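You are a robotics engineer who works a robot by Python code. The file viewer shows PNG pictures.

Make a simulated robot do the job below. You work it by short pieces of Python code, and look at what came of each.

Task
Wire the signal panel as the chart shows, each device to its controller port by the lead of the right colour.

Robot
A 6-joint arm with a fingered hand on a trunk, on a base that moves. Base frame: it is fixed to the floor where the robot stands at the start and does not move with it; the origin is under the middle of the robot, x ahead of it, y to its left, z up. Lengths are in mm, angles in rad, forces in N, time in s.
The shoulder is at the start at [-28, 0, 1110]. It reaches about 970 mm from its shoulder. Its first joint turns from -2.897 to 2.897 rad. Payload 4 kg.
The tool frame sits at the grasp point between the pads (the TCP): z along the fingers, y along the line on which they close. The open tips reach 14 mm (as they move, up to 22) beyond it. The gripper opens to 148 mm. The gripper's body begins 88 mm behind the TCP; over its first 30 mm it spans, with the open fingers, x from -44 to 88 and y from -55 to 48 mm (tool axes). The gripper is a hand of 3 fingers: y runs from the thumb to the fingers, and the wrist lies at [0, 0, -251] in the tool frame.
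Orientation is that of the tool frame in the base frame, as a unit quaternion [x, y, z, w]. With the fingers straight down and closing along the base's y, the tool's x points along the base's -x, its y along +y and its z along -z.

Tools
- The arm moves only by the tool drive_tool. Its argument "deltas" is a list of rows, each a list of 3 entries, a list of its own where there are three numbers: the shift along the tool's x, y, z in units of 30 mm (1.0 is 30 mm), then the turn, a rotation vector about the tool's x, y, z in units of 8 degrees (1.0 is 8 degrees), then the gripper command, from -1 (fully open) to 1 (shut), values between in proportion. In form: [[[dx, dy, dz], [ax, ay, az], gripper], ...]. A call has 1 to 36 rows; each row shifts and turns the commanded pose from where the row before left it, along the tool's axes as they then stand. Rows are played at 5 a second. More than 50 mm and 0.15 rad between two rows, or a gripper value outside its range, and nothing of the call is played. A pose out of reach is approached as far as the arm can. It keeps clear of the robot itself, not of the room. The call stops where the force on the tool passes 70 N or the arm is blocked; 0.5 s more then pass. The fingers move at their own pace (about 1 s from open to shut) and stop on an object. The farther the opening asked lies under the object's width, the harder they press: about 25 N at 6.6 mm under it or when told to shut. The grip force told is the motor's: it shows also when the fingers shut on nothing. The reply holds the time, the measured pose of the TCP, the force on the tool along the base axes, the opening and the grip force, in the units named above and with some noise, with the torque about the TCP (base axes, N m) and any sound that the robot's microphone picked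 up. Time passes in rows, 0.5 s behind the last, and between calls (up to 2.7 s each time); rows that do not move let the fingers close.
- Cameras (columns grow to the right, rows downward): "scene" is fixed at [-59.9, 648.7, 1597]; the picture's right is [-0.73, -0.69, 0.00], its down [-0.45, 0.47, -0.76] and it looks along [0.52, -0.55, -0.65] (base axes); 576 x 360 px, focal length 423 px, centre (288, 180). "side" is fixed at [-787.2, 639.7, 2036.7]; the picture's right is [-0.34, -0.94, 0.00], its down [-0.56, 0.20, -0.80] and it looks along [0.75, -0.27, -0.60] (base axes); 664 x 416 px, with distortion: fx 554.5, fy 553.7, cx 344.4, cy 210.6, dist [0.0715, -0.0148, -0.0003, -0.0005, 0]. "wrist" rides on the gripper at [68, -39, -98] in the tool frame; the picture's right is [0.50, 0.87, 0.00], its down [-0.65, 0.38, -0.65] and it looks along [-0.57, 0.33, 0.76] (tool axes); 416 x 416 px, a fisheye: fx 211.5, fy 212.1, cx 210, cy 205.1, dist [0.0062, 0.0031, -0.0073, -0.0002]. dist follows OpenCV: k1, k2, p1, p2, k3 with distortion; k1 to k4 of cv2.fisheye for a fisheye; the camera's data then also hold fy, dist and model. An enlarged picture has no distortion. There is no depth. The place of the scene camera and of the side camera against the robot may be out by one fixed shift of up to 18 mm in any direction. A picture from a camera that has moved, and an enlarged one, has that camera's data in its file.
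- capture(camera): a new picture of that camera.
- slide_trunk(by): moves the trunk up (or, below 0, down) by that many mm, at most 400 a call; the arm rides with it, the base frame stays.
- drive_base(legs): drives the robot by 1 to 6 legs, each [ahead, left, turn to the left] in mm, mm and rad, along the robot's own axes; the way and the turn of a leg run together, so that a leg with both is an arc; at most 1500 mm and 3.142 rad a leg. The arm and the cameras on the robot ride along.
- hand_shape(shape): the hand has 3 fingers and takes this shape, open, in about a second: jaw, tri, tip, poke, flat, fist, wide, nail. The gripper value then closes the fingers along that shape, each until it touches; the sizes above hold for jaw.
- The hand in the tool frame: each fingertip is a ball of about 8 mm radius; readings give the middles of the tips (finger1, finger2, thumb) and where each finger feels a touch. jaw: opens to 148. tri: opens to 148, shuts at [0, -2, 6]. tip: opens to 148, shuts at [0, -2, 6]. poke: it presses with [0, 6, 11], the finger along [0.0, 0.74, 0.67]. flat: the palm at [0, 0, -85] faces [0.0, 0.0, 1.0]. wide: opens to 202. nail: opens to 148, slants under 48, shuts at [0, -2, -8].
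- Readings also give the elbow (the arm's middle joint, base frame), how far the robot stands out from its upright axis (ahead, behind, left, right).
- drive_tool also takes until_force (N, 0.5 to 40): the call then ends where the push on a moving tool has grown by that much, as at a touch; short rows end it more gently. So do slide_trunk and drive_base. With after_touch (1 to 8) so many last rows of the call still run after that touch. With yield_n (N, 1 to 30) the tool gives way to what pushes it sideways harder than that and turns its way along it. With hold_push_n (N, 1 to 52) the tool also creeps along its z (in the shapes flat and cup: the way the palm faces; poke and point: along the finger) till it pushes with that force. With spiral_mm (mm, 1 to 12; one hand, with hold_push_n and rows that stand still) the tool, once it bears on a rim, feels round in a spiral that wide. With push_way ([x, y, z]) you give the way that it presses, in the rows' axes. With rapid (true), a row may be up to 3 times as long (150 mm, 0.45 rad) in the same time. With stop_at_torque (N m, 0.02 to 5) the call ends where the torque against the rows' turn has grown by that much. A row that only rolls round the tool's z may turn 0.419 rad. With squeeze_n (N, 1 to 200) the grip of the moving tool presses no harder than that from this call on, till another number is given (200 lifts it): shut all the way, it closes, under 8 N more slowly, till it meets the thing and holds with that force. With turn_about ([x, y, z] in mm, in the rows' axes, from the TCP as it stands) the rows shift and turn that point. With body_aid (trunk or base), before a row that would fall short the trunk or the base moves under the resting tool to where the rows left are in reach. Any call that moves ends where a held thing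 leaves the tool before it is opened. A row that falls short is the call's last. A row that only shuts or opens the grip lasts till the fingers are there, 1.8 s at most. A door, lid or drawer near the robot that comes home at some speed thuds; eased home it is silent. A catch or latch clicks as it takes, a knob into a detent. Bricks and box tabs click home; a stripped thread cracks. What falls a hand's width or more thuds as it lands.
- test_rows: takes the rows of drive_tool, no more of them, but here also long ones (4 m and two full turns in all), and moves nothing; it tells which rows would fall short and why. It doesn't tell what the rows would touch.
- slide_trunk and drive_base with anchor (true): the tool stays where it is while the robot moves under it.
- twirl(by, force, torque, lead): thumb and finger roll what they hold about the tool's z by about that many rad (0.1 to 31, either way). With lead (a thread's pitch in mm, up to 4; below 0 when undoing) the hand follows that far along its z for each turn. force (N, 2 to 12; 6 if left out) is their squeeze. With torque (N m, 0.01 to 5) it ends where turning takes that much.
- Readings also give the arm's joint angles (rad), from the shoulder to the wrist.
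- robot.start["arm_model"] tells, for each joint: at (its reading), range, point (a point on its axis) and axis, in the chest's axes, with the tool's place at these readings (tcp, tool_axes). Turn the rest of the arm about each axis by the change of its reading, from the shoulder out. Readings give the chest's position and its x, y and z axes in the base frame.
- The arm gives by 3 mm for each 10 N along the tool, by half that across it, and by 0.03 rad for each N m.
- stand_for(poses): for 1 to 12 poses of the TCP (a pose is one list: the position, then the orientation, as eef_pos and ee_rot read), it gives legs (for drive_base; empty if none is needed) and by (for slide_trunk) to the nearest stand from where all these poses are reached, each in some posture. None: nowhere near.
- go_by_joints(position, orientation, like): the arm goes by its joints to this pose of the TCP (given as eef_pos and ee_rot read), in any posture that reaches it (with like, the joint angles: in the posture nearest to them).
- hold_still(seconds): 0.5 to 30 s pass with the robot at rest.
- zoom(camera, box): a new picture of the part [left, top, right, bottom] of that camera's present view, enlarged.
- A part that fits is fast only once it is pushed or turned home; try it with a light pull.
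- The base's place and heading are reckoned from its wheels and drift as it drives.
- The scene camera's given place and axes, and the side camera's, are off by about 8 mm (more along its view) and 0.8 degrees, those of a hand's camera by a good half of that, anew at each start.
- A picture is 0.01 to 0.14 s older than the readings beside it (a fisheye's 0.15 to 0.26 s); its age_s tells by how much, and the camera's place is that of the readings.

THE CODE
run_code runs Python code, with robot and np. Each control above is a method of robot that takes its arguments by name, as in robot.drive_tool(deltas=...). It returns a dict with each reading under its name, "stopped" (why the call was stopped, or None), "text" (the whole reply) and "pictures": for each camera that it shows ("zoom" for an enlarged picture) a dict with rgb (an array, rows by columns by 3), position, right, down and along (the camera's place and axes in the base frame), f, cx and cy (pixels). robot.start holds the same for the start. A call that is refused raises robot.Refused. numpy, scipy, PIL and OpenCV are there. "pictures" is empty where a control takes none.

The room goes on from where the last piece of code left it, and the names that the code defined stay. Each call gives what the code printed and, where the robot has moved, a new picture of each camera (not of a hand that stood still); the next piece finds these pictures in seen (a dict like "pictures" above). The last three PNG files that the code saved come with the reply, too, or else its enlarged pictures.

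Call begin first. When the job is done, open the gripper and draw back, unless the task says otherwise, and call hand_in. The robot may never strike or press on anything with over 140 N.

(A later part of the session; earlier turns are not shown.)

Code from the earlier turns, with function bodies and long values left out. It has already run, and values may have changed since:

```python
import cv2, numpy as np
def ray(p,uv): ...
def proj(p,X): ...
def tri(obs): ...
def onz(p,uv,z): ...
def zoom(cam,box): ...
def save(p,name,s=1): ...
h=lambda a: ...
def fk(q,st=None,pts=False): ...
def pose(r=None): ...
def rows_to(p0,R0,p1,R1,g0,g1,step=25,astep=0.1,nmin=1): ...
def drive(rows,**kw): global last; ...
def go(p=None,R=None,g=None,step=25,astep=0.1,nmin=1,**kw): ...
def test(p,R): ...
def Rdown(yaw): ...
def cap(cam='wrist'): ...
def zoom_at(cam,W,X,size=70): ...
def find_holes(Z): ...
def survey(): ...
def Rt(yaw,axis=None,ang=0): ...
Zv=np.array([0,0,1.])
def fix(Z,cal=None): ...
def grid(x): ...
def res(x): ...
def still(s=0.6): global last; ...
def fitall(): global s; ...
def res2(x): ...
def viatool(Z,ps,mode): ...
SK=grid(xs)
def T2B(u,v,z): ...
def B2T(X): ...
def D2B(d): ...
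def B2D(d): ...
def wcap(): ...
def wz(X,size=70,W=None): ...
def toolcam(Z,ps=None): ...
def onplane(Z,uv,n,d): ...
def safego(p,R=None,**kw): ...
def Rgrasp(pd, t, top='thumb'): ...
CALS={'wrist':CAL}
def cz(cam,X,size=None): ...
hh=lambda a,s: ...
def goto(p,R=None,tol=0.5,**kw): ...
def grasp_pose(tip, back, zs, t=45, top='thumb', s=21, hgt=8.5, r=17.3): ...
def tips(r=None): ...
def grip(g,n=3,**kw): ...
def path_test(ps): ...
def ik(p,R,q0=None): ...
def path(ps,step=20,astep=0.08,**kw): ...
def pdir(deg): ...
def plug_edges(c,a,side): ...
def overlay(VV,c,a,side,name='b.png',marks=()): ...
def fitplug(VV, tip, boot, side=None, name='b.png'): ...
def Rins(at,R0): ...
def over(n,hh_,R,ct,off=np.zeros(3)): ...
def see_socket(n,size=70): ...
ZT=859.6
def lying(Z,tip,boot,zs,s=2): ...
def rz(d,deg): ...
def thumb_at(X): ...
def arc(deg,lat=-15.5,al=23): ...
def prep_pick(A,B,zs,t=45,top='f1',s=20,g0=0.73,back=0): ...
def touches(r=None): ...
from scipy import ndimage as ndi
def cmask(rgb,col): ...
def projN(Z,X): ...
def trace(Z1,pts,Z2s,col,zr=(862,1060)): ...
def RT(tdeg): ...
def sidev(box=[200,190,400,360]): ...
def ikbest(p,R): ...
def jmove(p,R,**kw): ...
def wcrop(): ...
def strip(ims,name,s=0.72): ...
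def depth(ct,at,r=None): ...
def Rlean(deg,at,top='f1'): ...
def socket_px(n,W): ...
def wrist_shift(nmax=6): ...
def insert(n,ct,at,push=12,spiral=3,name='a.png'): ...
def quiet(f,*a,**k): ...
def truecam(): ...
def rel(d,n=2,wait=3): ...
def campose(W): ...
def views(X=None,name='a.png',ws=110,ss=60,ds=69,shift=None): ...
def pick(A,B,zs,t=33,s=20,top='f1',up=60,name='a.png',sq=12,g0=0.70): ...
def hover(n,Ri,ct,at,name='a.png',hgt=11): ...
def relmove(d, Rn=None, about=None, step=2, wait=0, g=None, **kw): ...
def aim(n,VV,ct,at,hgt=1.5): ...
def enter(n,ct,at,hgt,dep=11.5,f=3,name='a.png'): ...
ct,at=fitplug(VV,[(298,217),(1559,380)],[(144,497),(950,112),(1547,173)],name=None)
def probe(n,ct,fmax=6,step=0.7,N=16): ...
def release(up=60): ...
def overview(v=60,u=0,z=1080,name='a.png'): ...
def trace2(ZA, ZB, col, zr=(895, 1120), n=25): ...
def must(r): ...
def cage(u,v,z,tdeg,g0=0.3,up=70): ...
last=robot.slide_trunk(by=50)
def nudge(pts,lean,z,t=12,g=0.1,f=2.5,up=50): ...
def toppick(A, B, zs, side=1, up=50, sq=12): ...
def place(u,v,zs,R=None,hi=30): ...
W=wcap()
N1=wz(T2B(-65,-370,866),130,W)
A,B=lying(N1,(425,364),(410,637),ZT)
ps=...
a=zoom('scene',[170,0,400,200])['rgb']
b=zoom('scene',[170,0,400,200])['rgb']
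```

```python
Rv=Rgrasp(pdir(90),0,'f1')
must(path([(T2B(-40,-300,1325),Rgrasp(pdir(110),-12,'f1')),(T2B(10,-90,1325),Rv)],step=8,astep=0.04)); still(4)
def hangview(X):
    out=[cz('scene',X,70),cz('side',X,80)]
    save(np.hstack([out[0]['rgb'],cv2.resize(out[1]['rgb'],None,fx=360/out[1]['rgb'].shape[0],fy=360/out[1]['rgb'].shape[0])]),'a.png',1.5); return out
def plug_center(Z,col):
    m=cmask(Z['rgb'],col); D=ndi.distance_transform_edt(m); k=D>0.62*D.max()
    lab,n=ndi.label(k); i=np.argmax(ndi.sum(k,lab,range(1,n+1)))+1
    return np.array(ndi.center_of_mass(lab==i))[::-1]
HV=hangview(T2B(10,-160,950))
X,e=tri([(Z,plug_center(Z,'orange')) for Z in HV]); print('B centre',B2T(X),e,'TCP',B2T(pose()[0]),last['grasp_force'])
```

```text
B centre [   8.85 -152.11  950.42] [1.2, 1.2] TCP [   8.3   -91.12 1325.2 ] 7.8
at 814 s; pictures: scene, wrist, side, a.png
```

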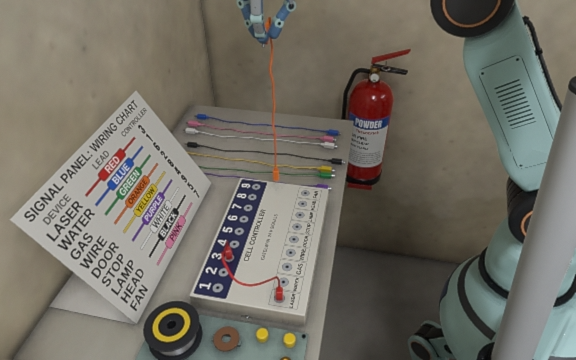

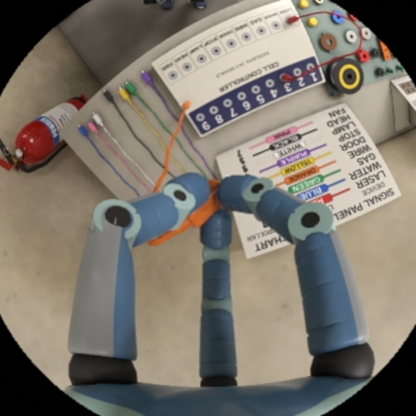

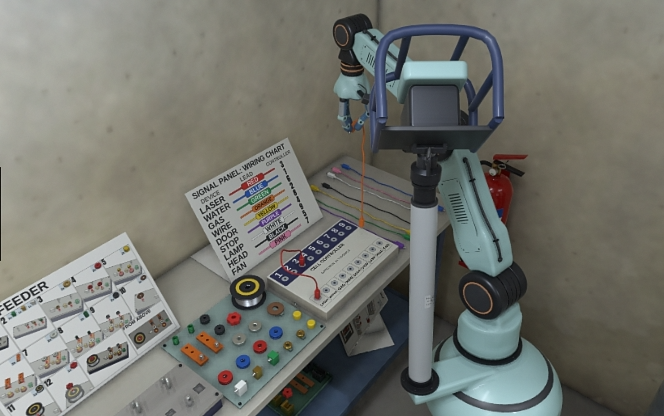

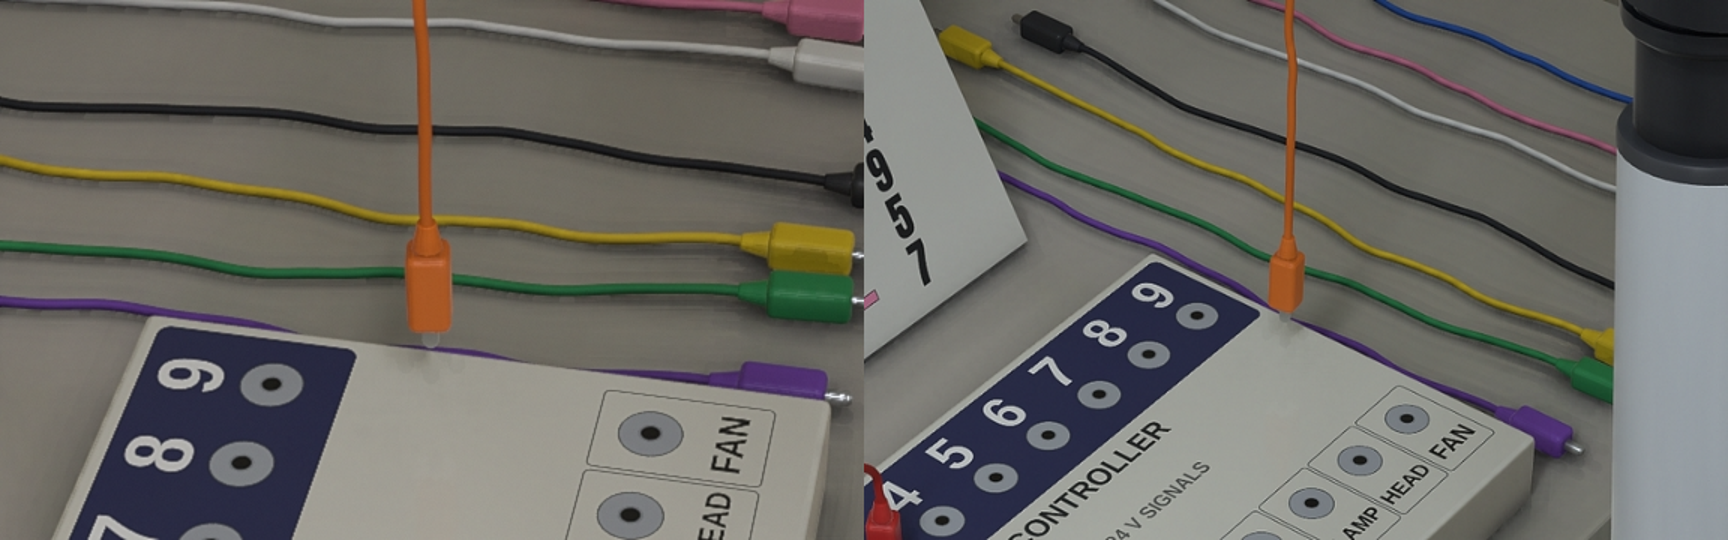

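```python
r=still(0.5); print(r['text'][:900])
a=cap('scene');b=cap('side');c=cap('wrist')
save(a,'a.png',2);save(b,'b.png',2);save(c,'c.png',2)
print({k:B2T(v).round(1) for k,v in SK.items()})
```

```text
clock: 814.7
eef_pos: [459.1, 173.8, 1325.2]
ee_rot: [0.236, 0.972, -0.001, 0.001]
wrist_force: [0.1, -0.4, -1.4]
mean force: [-0.2, 0.26, -0.43]
moment: [-0.01, -0.02, 0.01]
grip_width: 10.9
grasp_force: 7.9
shape: tip
fingertips: [[7.6, 5.2, 5.4], [-12.9, 7.5, 6.1], [-0.2, -13.2, 6.0]]
touch: [[6.0, 2.9, 13.4], [-9.1, 2.1, 5.2], [-3.7, -9.8, 5.1]]
joint angles: [-0.401, 0.333, 0.0, 0.77, -0.063, 1.904, -0.717]
elbow: [165.6, 61.7, 1429.2]
trunk travel left (down, up): [-261.0, 55.0]
robot x, y, heading: [-4.0, -1.7, 0.0]
stands out: [517.0, 287.0, 355.0, 260.0]
chest position: [-56.8, -0.2, 1114.9]
chest axes: [[0.9894, 0.0, -0.1453], [0.0, 1.0, 0.0], [0.1453, 0.0, 0.9894]]
{'1': array([ 62.9, 152.9, 899.4]), 'LASER': array([-62.9, 152.9, 899.4]), '2': array([ 62.9, 114.7, 899.4]), 'WATER': array([-62.9, 114.7, 899.4]), '3': array([ 62.9,  76.5, 899.4]), 'GAS': array([-62.9,  76.4, 899.4]), '4': array([ 62.9,  38.3, 899.4]), 'WIRE': array([-62.9,  38.2, 899.4]), '5': array([ 62.9,   0.1, 899.4]), 'DOOR': array([-62.9,   0. , 899.4]), '6': array([ 62.9, -38.2, 899.4]), 'STOP': array([-62.9, -38.2, 899.4]), '7': array([ 62.9, -76.4, 899.4]), 'LAMP': array([-62.9, -76.4, 899.4]), '8': array([  62.9, -114.6,  899.4]), 'HEAD': array([ -62.9, -114.7,  899.4]), '9': array([  62.9, -152.8,  899.4]), 'FAN': array([ -62.9, -152.9,  899.4])}
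at 815 s; pictures: scene, wrist, side, a.png, b.png, c.png
```

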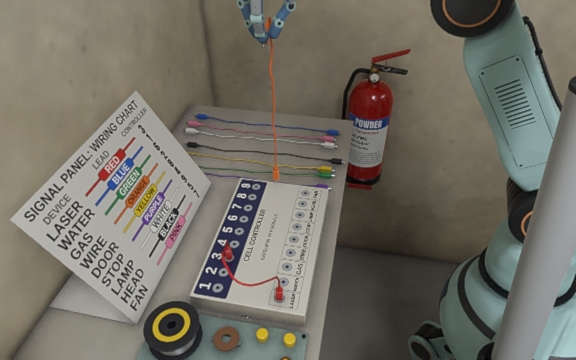

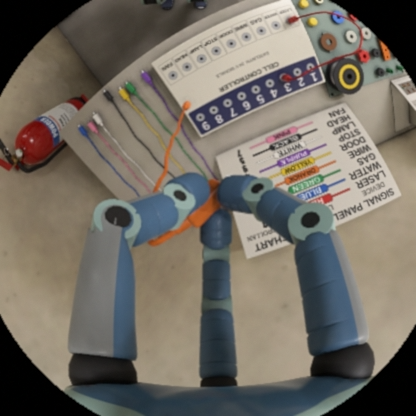

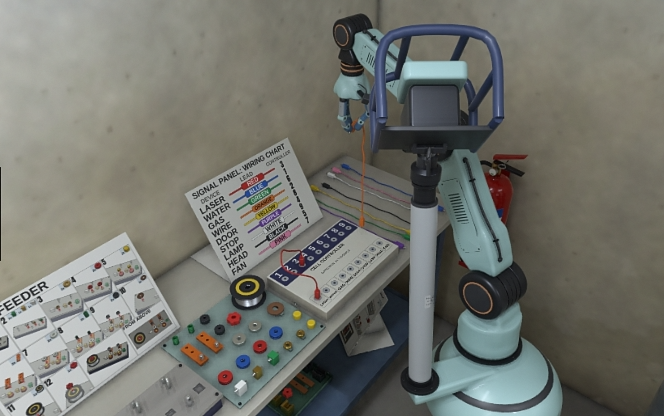

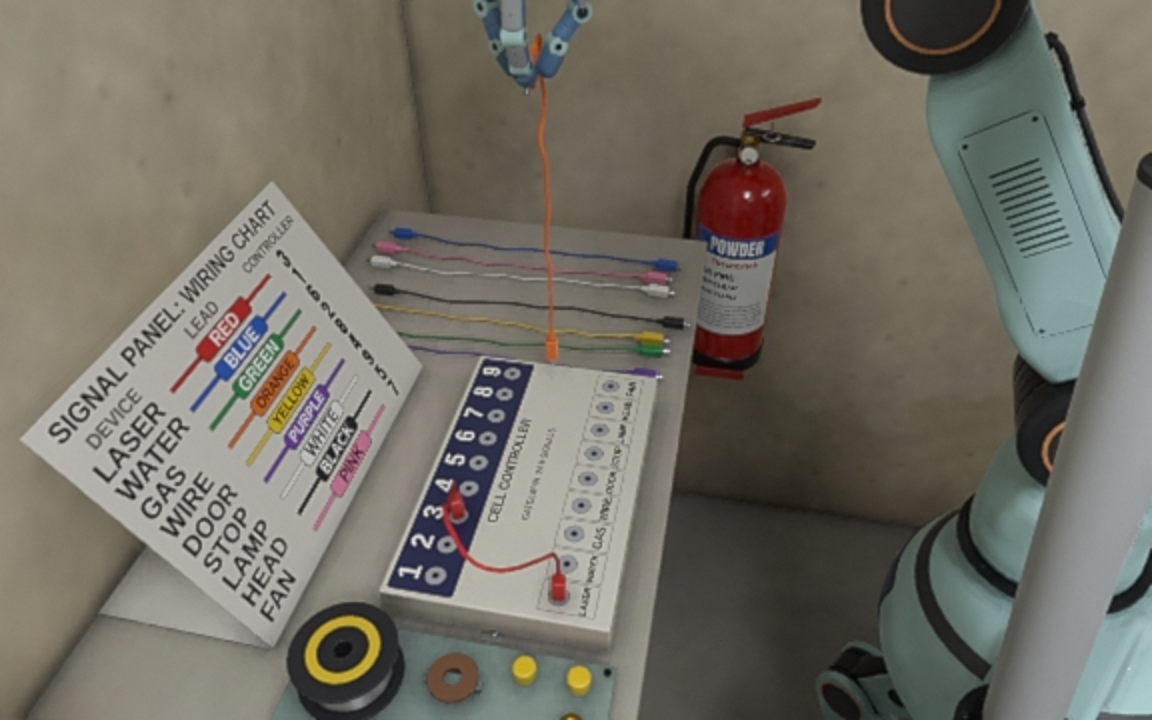

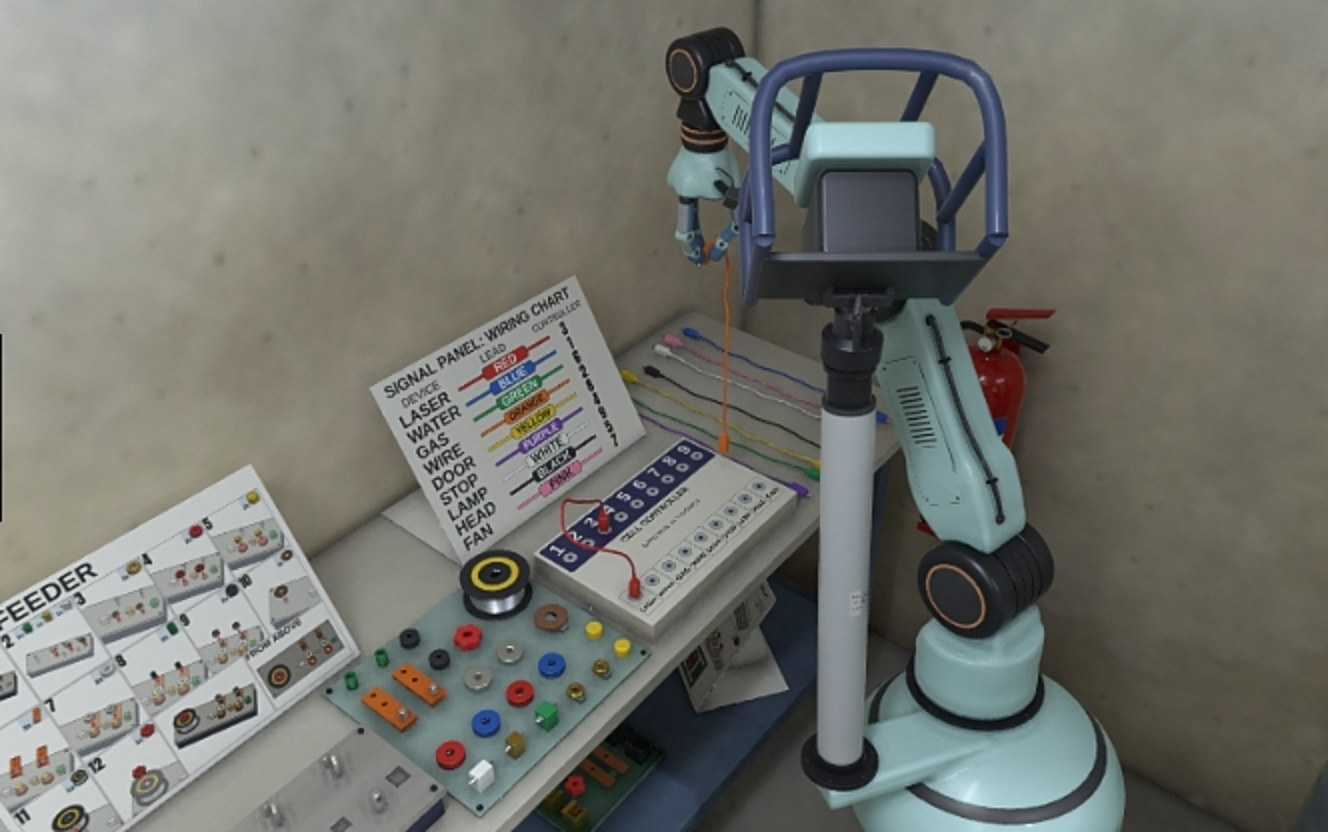

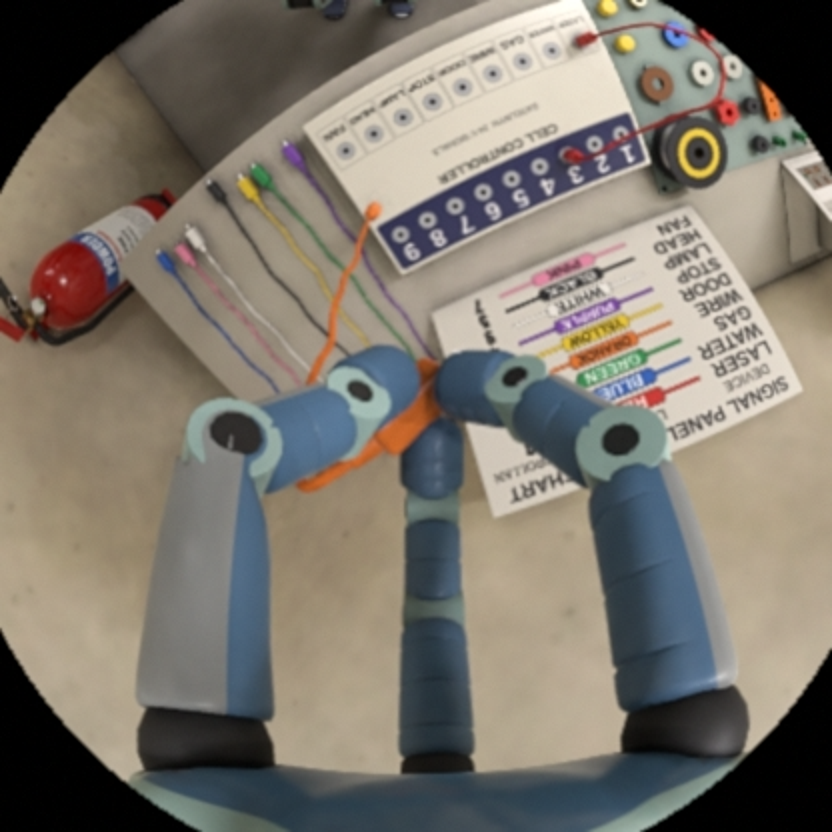

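```python
Rv=pose()[1]
r=path([(T2B(0,-95,1303),Rv)],step=8)
r=path([(T2B(0,-60,1290),Rv),(T2B(0,-20,1266),Rv),(T2B(0,30,1250),Rv),(T2B(0,60,1230),Rv)],step=8)
print(r['grasp_force'],r.get('touch'),r.get('heard'))
a=zoom('scene',[170,120,370,320])['rgb']; b=zoom('side',[240,160,440,330])['rgb']
save(a,'a.png',2);save(b,'b.png',2)
```

```text
7.7 [[5.8, 2.8, 12.8], [-10.0, 3.0, 6.4], [-3.0, -9.1, 6.2]] None
at 822 s; pictures: scene, wrist, side, a.png, b.png
```

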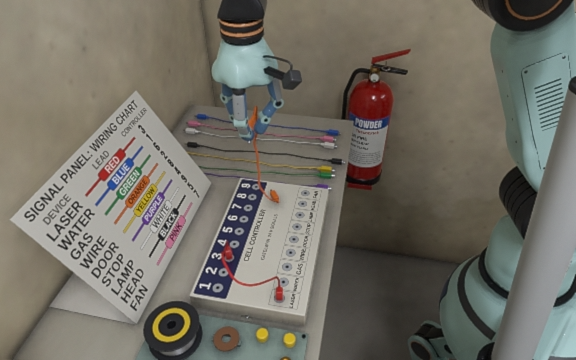

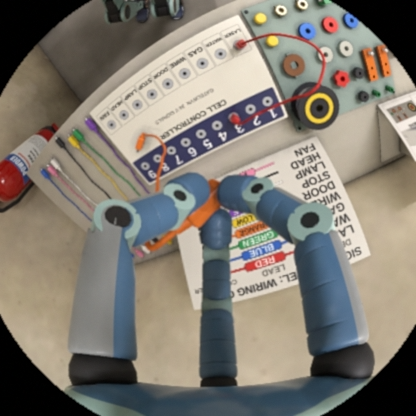

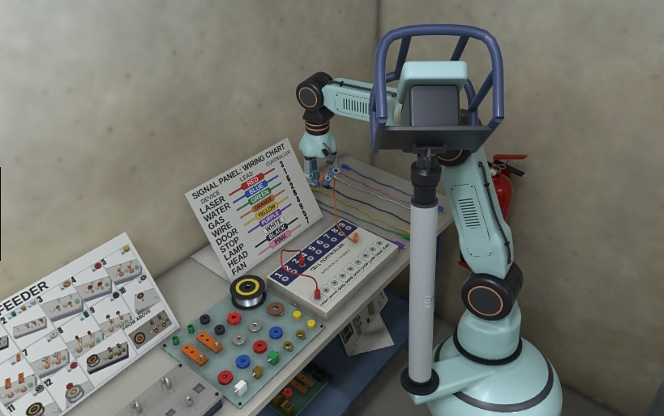

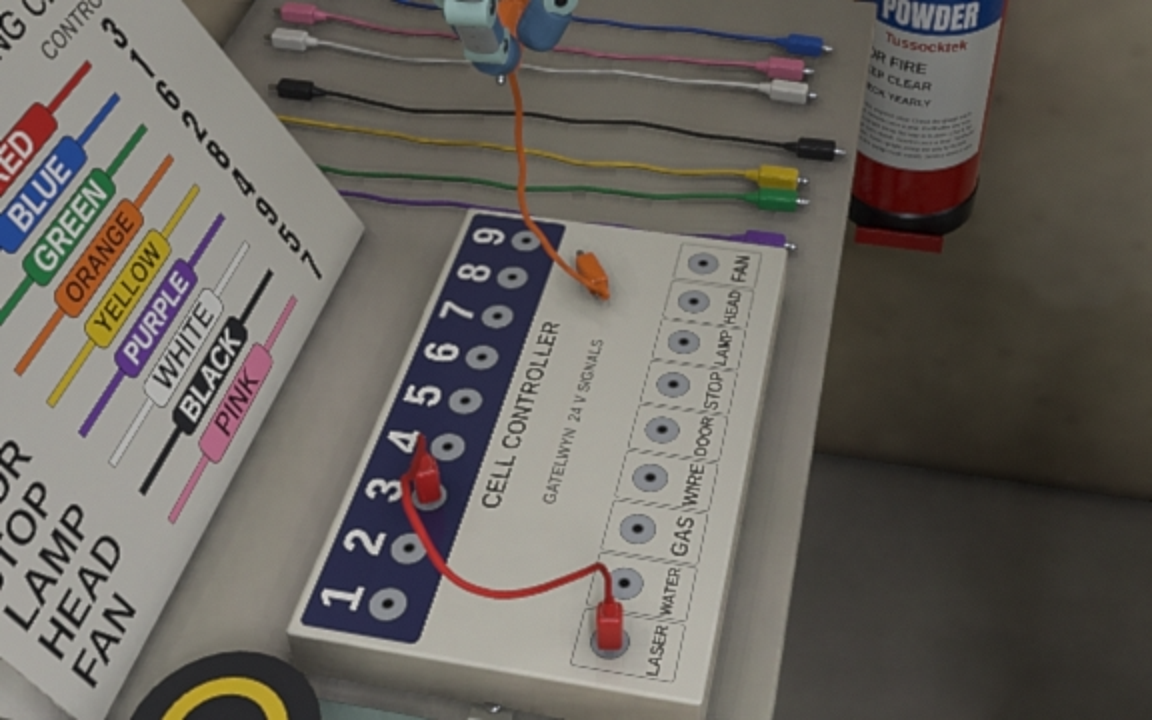

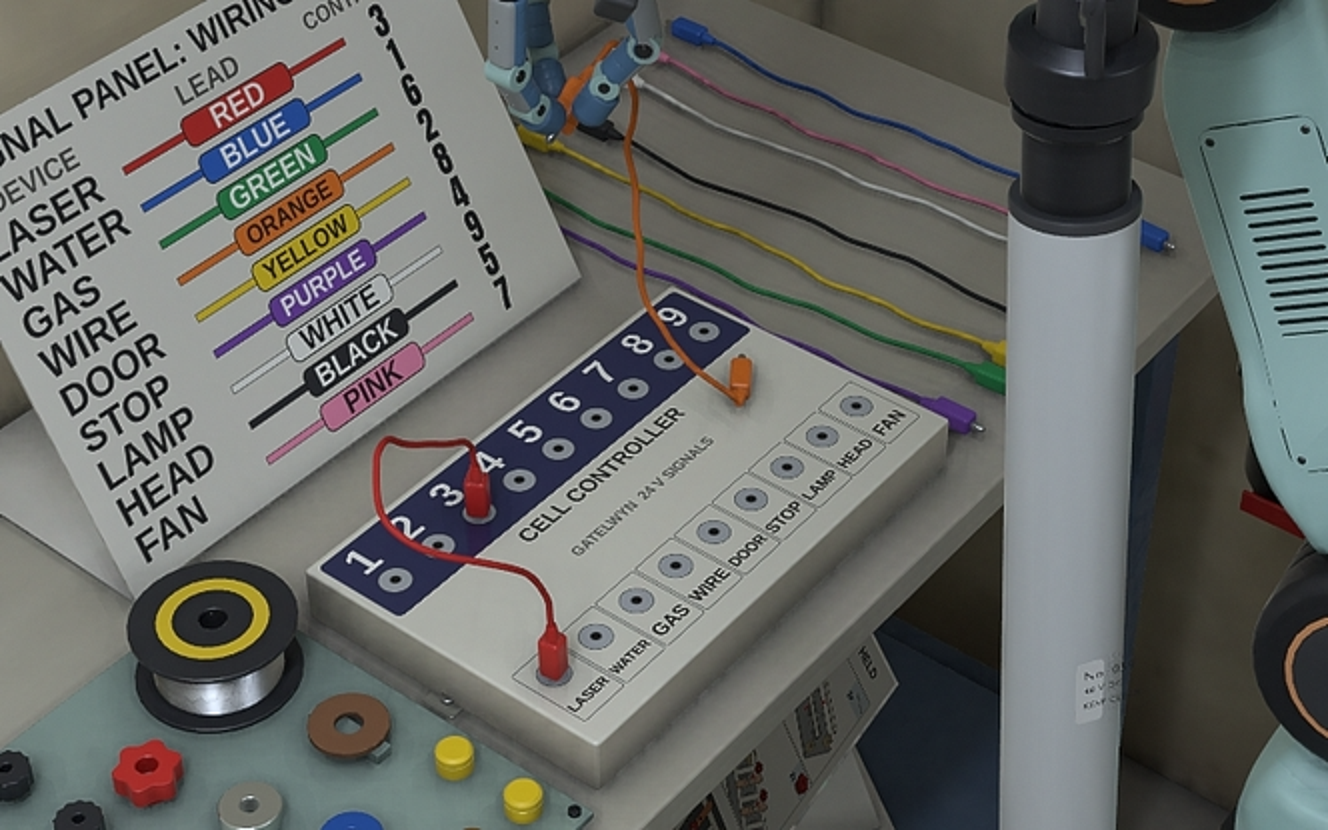

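```python
r=path([(T2B(-10,125,1222),Rv),(T2B(-10,125,1180),Rv),(T2B(-5,90,1110),Rv)],step=10)
print(r['grasp_force'],r.get('touch'),r.get('heard'))
def two(name='a.png',b1=[170,140,370,330],b2=[240,180,440,340]):
    a=zoom('scene',b1)['rgb']; b=zoom('side',b2)['rgb']
    a=cv2.resize(a,None,fx=700/a.shape[0],fy=700/a.shape[0],interpolation=cv2.INTER_CUBIC)[:,130:-130]; b=cv2.resize(b,None,fx=700/b.shape[0],fy=700/b.shape[0],interpolation=cv2.INTER_CUBIC)[:,100:-100]
    save(np.hstack([a,b]),name)
two()
```

```text
7.4 [[5.5, 3.1, 12.3], [-10.0, 3.5, 5.5], [-3.8, -8.5, 5.8]] None
at 827 s; pictures: scene, wrist, side, a.png
```

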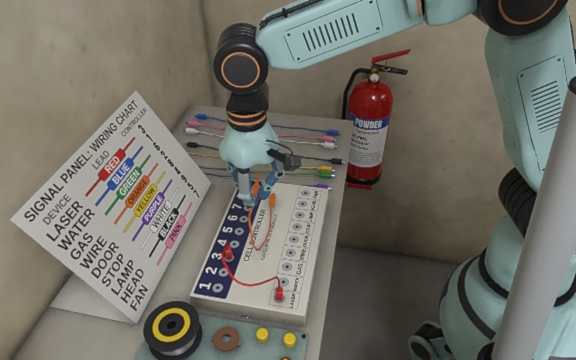

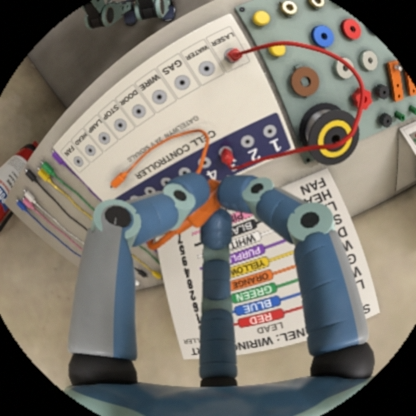

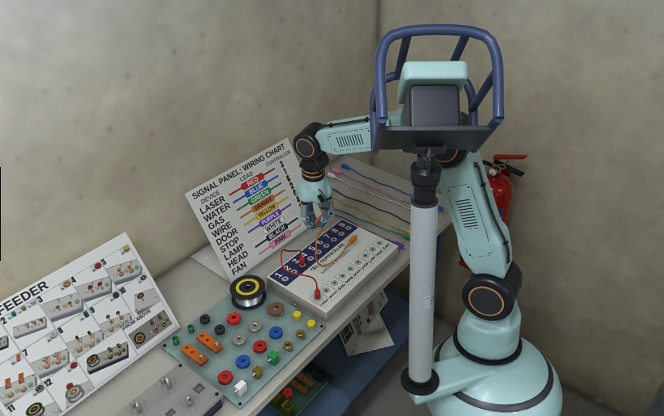

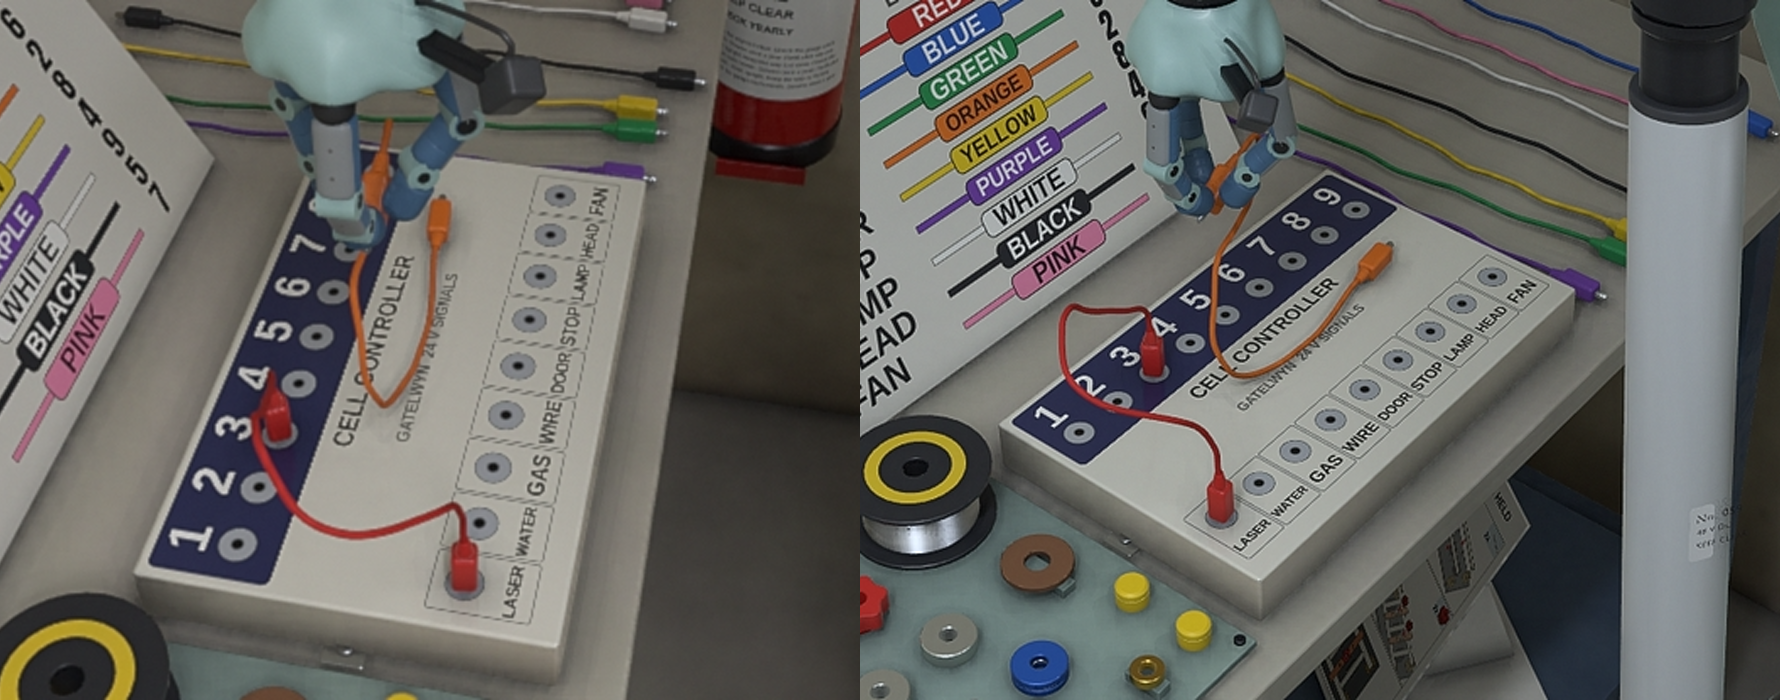

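```python
r=must(path([(T2B(-5,75,1010),Rv)],step=10,until_force=3))
a=wcrop()
for i in range(3):
    quiet(grip,1.0,4,squeeze_n=1.5); r=grip(1.0,5,squeeze_n=12)
b=wcrop(); strip([a,b],'b.png',1.0)
two()
```

```text
1.0 w 11.8 F 8.1 tips [[8.2, 5.5, 4.3], [-12.1, 8.1, 4.9], [-0.1, -13.9, 5.9]] touch [[5.3, 5.3, 13.4], [-9.9, 2.7, 4.7], [-3.8, -8.7, 5.0]] wf [0.07, -0.03, -0.01]
1.0 w 11.1 F 8.4 tips [[7.8, 4.3, 5.3], [-13.1, 7.9, 6.1], [-0.6, -12.5, 6.0]] touch [[5.3, 3.3, 14.5], [-9.6, 2.7, 6.3], [-3.1, -9.0, 5.1]] wf [-0.04, -0.06, -0.14]
1.0 w 10.2 F 8.3 tips [[7.1, 4.6, 5.0], [-13.1, 7.9, 6.1], [-0.2, -12.7, 5.9]] touch [[4.8, 3.7, 13.6], [-9.7, 3.1, 5.9], [-2.9, -8.2, 6.1]] wf [0.07, 0.02, 0.02]
at 838 s; pictures: scene, wrist, side, b.png, a.png
```

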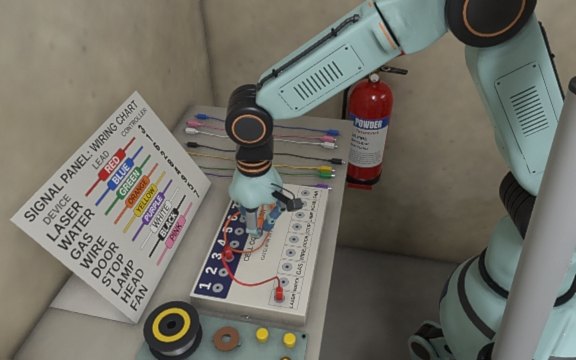

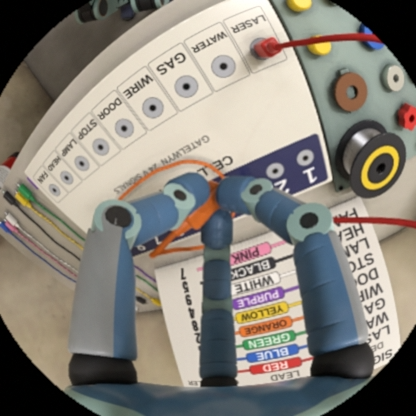

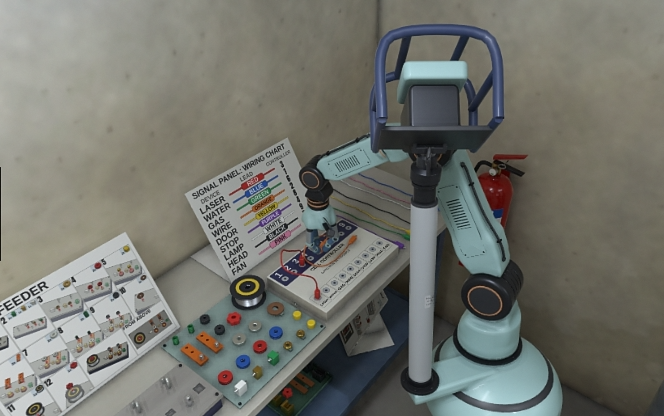

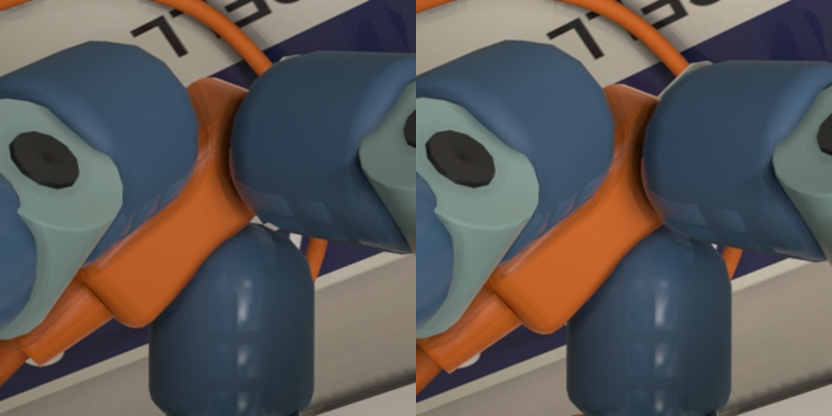

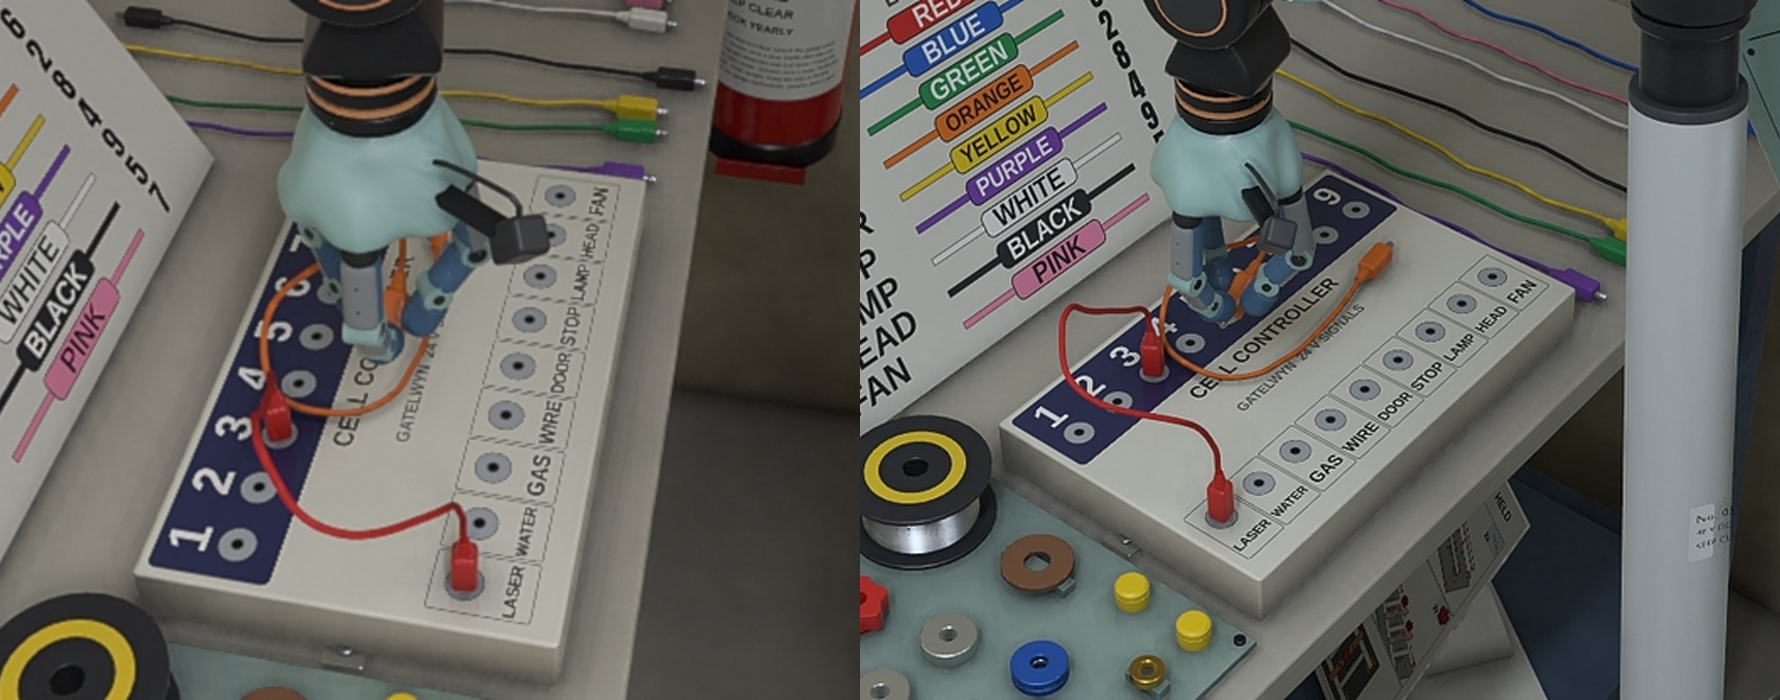

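```python
a=wcrop()
for i in range(4):
    quiet(grip,1.0,4,squeeze_n=1.5); r=grip(1.0,5,squeeze_n=15)
    if np.hypot(*r['fingertips'][0][:2])<2.5: break
b=wcrop(); strip([a,b],'b.png',1.0)
```

```text
1.0 w 10.2 F 10.5 tips [[2.4, 0.9, 0.9], [-11.1, 9.0, 5.3], [-0.3, -13.4, 5.9]] touch [[-2.1, 1.6, 9.5], [-9.9, 4.4, 6.0], [-1.9, -7.8, 6.1]] wf [0.2, 0.23, 0.26]
1.0 w 9.2 F 10.7 tips [[2.4, 1.0, 2.2], [-12.5, 9.9, 6.3], [0.6, -12.8, 7.3]] touch [[-1.4, 2.1, 10.2], [-8.8, 3.6, 5.9], [-2.1, -7.9, 6.2]] wf [-0.14, 0.09, -0.07]
1.0 w 8.4 F 10.8 tips [[0.8, 1.1, 2.1], [-11.6, 9.5, 6.1], [0.7, -12.9, 6.4]] touch [[-3.1, 3.2, 9.2], [-9.0, 3.6, 6.2], [-2.2, -7.4, 6.3]] wf [0.23, -0.15, -0.48]
at 846 s; pictures: scene, wrist, side, b.png
```

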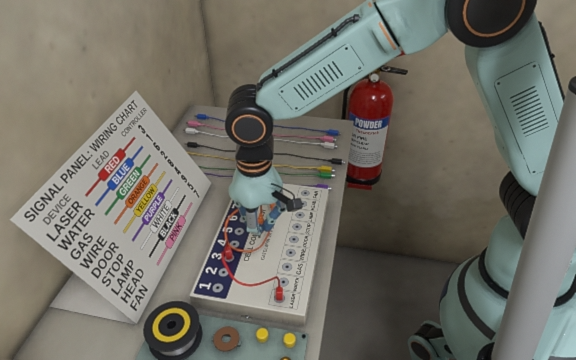

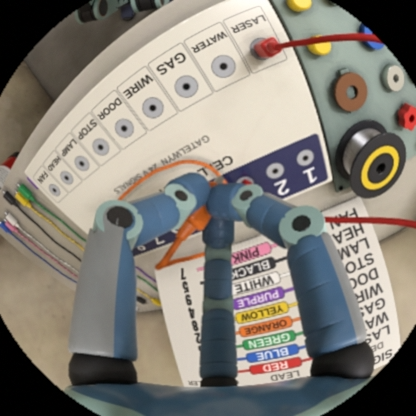

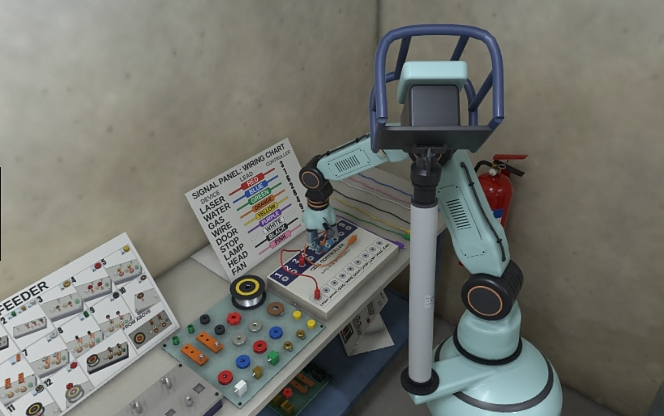

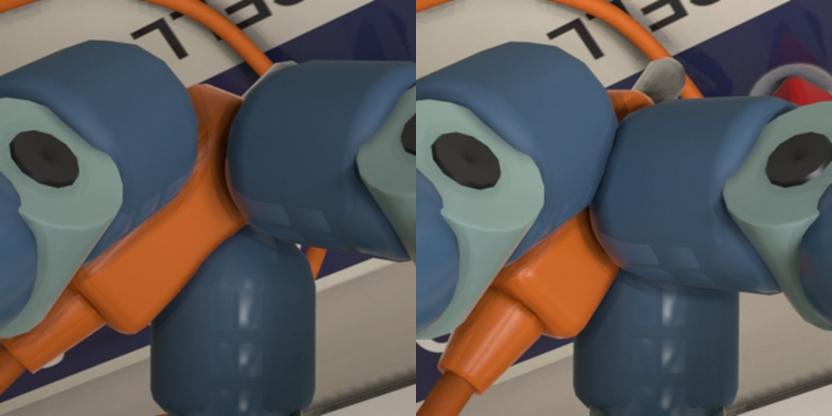

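```python
print('prev ct,at',ct,at)
VV=views(None,'a.png',shift=wrist_shift())
p,R=VV[0]['ps']
print('marks',[[(np.round(proj(Z,X))+[600*i,0]).astype(int).tolist() for X in (p+R@ct,p+R@(ct-47.5*at))] for i,Z in enumerate(VV)])
```

```text
prev ct,at [ 0.01  0.42 29.77] [0.41 0.22 0.88]
wrist shift [ 0.53  0.8  -0.8 ] ['WATER', 'GAS', 'WIRE', 'DOOR', '2', '1'] res 0.08
marks [[[299, 208], [128, 518]], [[908, 420], [930, 25]], [[1502, 393], [1578, 131]]]
at 846 s; pictures: a.png
```

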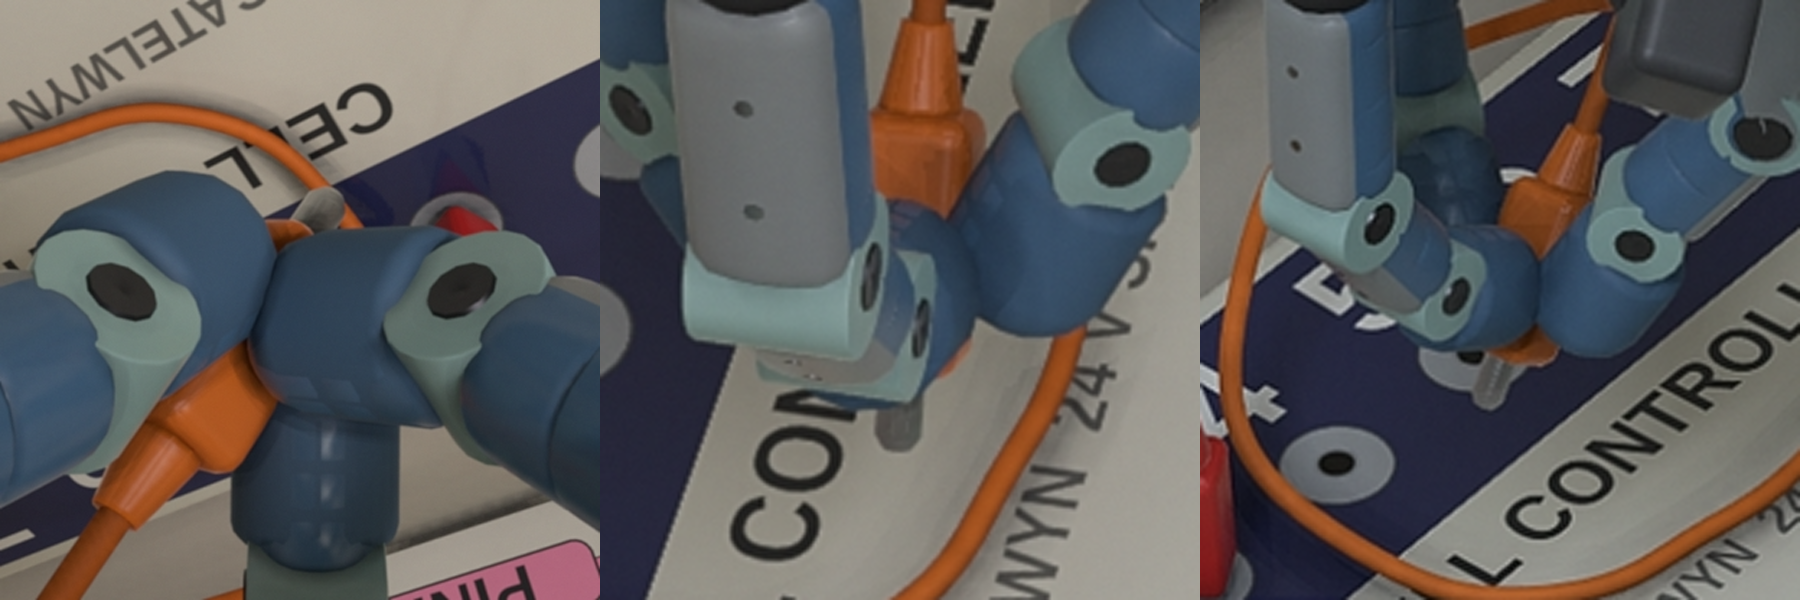

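```python
ct,at=fitplug(VV,[(324,207),(898,430),(1488,394)],[(117,508),(927,22),(1583,131)])
depth(ct,at)
for dg in (0,20,45,70,90):
    Ri=Rlean(dg,at); print(dg,ikbest(over('2',30,Ri,ct),Ri))
# red cord in 3D
Za=fix(zoom('scene',[200,230,300,310]),CALS['scene']); Zb=fix(zoom('side',[270,230,350,310]),CALS['side'])
X=trace2(Zb,[Za],'red',n=45)
```

```text
tip(tool) [ 2.35  2.63 28.71] axis(tool) [0.51 0.28 0.81] alpha 35.4 | tip(table) [ -7.03  77.15 980.78] axis [-0.01  0.58 -0.82] res 0.77
contacts (along from front face, above axis): [(11.0, 7.7), (16.3, 5.5), (15.9, 5.7)]
0 (array([-0.71,  1.17,  0.  ,  0.45, -0.01,  2.01,  1.21]), np.float64(4.6))
20 (array([-0.79,  1.18,  0.  ,  0.45, -0.19,  2.01,  0.92]), np.float64(3.6))
45 (array([-0.88,  1.06,  0.  ,  0.72, -0.39,  1.83,  0.61]), np.float64(0.0))
70 (array([-0.96,  0.89,  0.  ,  1.08, -0.56,  1.56,  0.38]), np.float64(0.0))
90 (array([-1.01,  0.76,  0.  ,  1.35, -0.7 ,  1.33,  0.24]), np.float64(0.0))
[196. 103.] [   6.01  203.44 1077.  ] -15.0
[271. 105.] [ 52.   100.93 980.5 ] -4.8
[302. 139.] [ 73.64  54.02 910.  ] -5.9
[182. 146.] [   7.    214.87 1055.  ] -5.2
[339. 166.] [ 34.38  65.71 919.  ] -0.7
[192. 190.] [ -43.76  259.   1085.5 ] -5.0
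[228. 218.] [ -96.09  287.53 1118.5 ] -15.1
[272. 230.] [ -86.73  249.04 1076.5 ] -8.1
[321. 239.] [ -61.48  187.23 1009.  ] -4.3
[360. 266.] [-51.9  147.04 953.  ] -4.3
[369. 322.] [-64.2  155.15 924.5 ] -15.0
at 846 s; pictures: b.png
```

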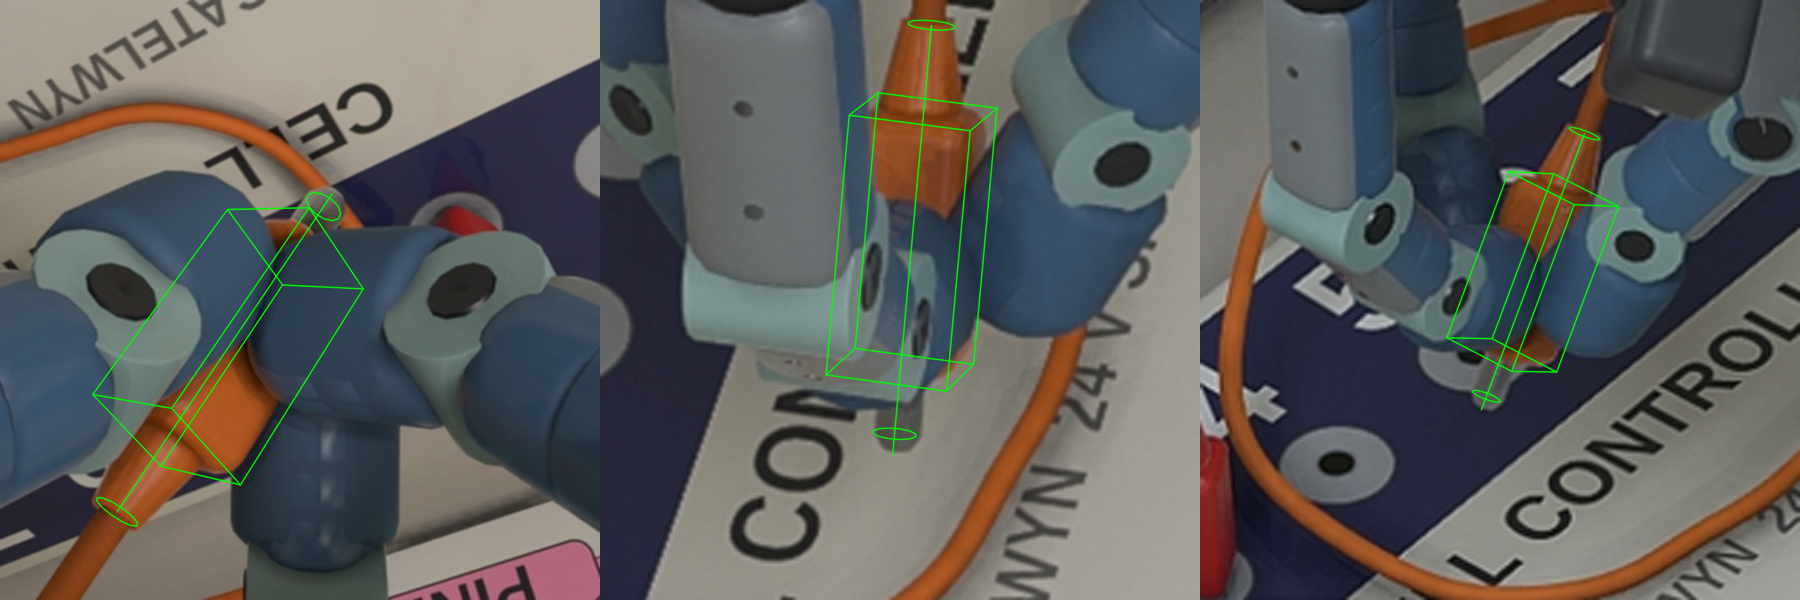

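```python
for i in range(2):
    quiet(grip,1.0,4,squeeze_n=1.5); r=grip(1.0,5,squeeze_n=16)
def vm(shift=True):
    VV=views(None,'a.png',shift=wrist_shift() if shift else None); p,R=VV[0]['ps']
    print('marks',[[(np.round(proj(Z,X))+[600*i,0]).astype(int).tolist() for X in (p+R@ct,p+R@(ct-47.5*at))] for i,Z in enumerate(VV)])
    return VV
VV=vm()
```

```text
1.0 w 8.8 F 11.3 tips [[1.4, 0.8, 1.5], [-11.9, 8.9, 6.3], [0.4, -12.7, 6.0]] touch [[-4.3, 1.3, 9.4], [-8.5, 4.6, 6.1], [-1.9, -9.0, 6.9]] wf [0.14, -0.13, -0.14]
1.0 w 8.5 F 10.9 tips [[0.3, 0.6, 0.7], [-11.9, 8.9, 6.3], [0.0, -12.9, 6.4]] touch [[-4.3, 2.2, 8.8], [-8.7, 4.1, 6.3], [-1.8, -8.6, 5.1]] wf [0.0, 0.11, -0.2]
wrist shift [ 0.53  0.79 -0.79] ['WATER', 'GAS', 'WIRE', 'DOOR', '2', '1'] res 0.09
marks [[[323, 206], [117, 511]], [[894, 433], [931, 25]], [[1486, 396], [1584, 133]]]
at 851 s; pictures: scene, wrist, side, a.png
```

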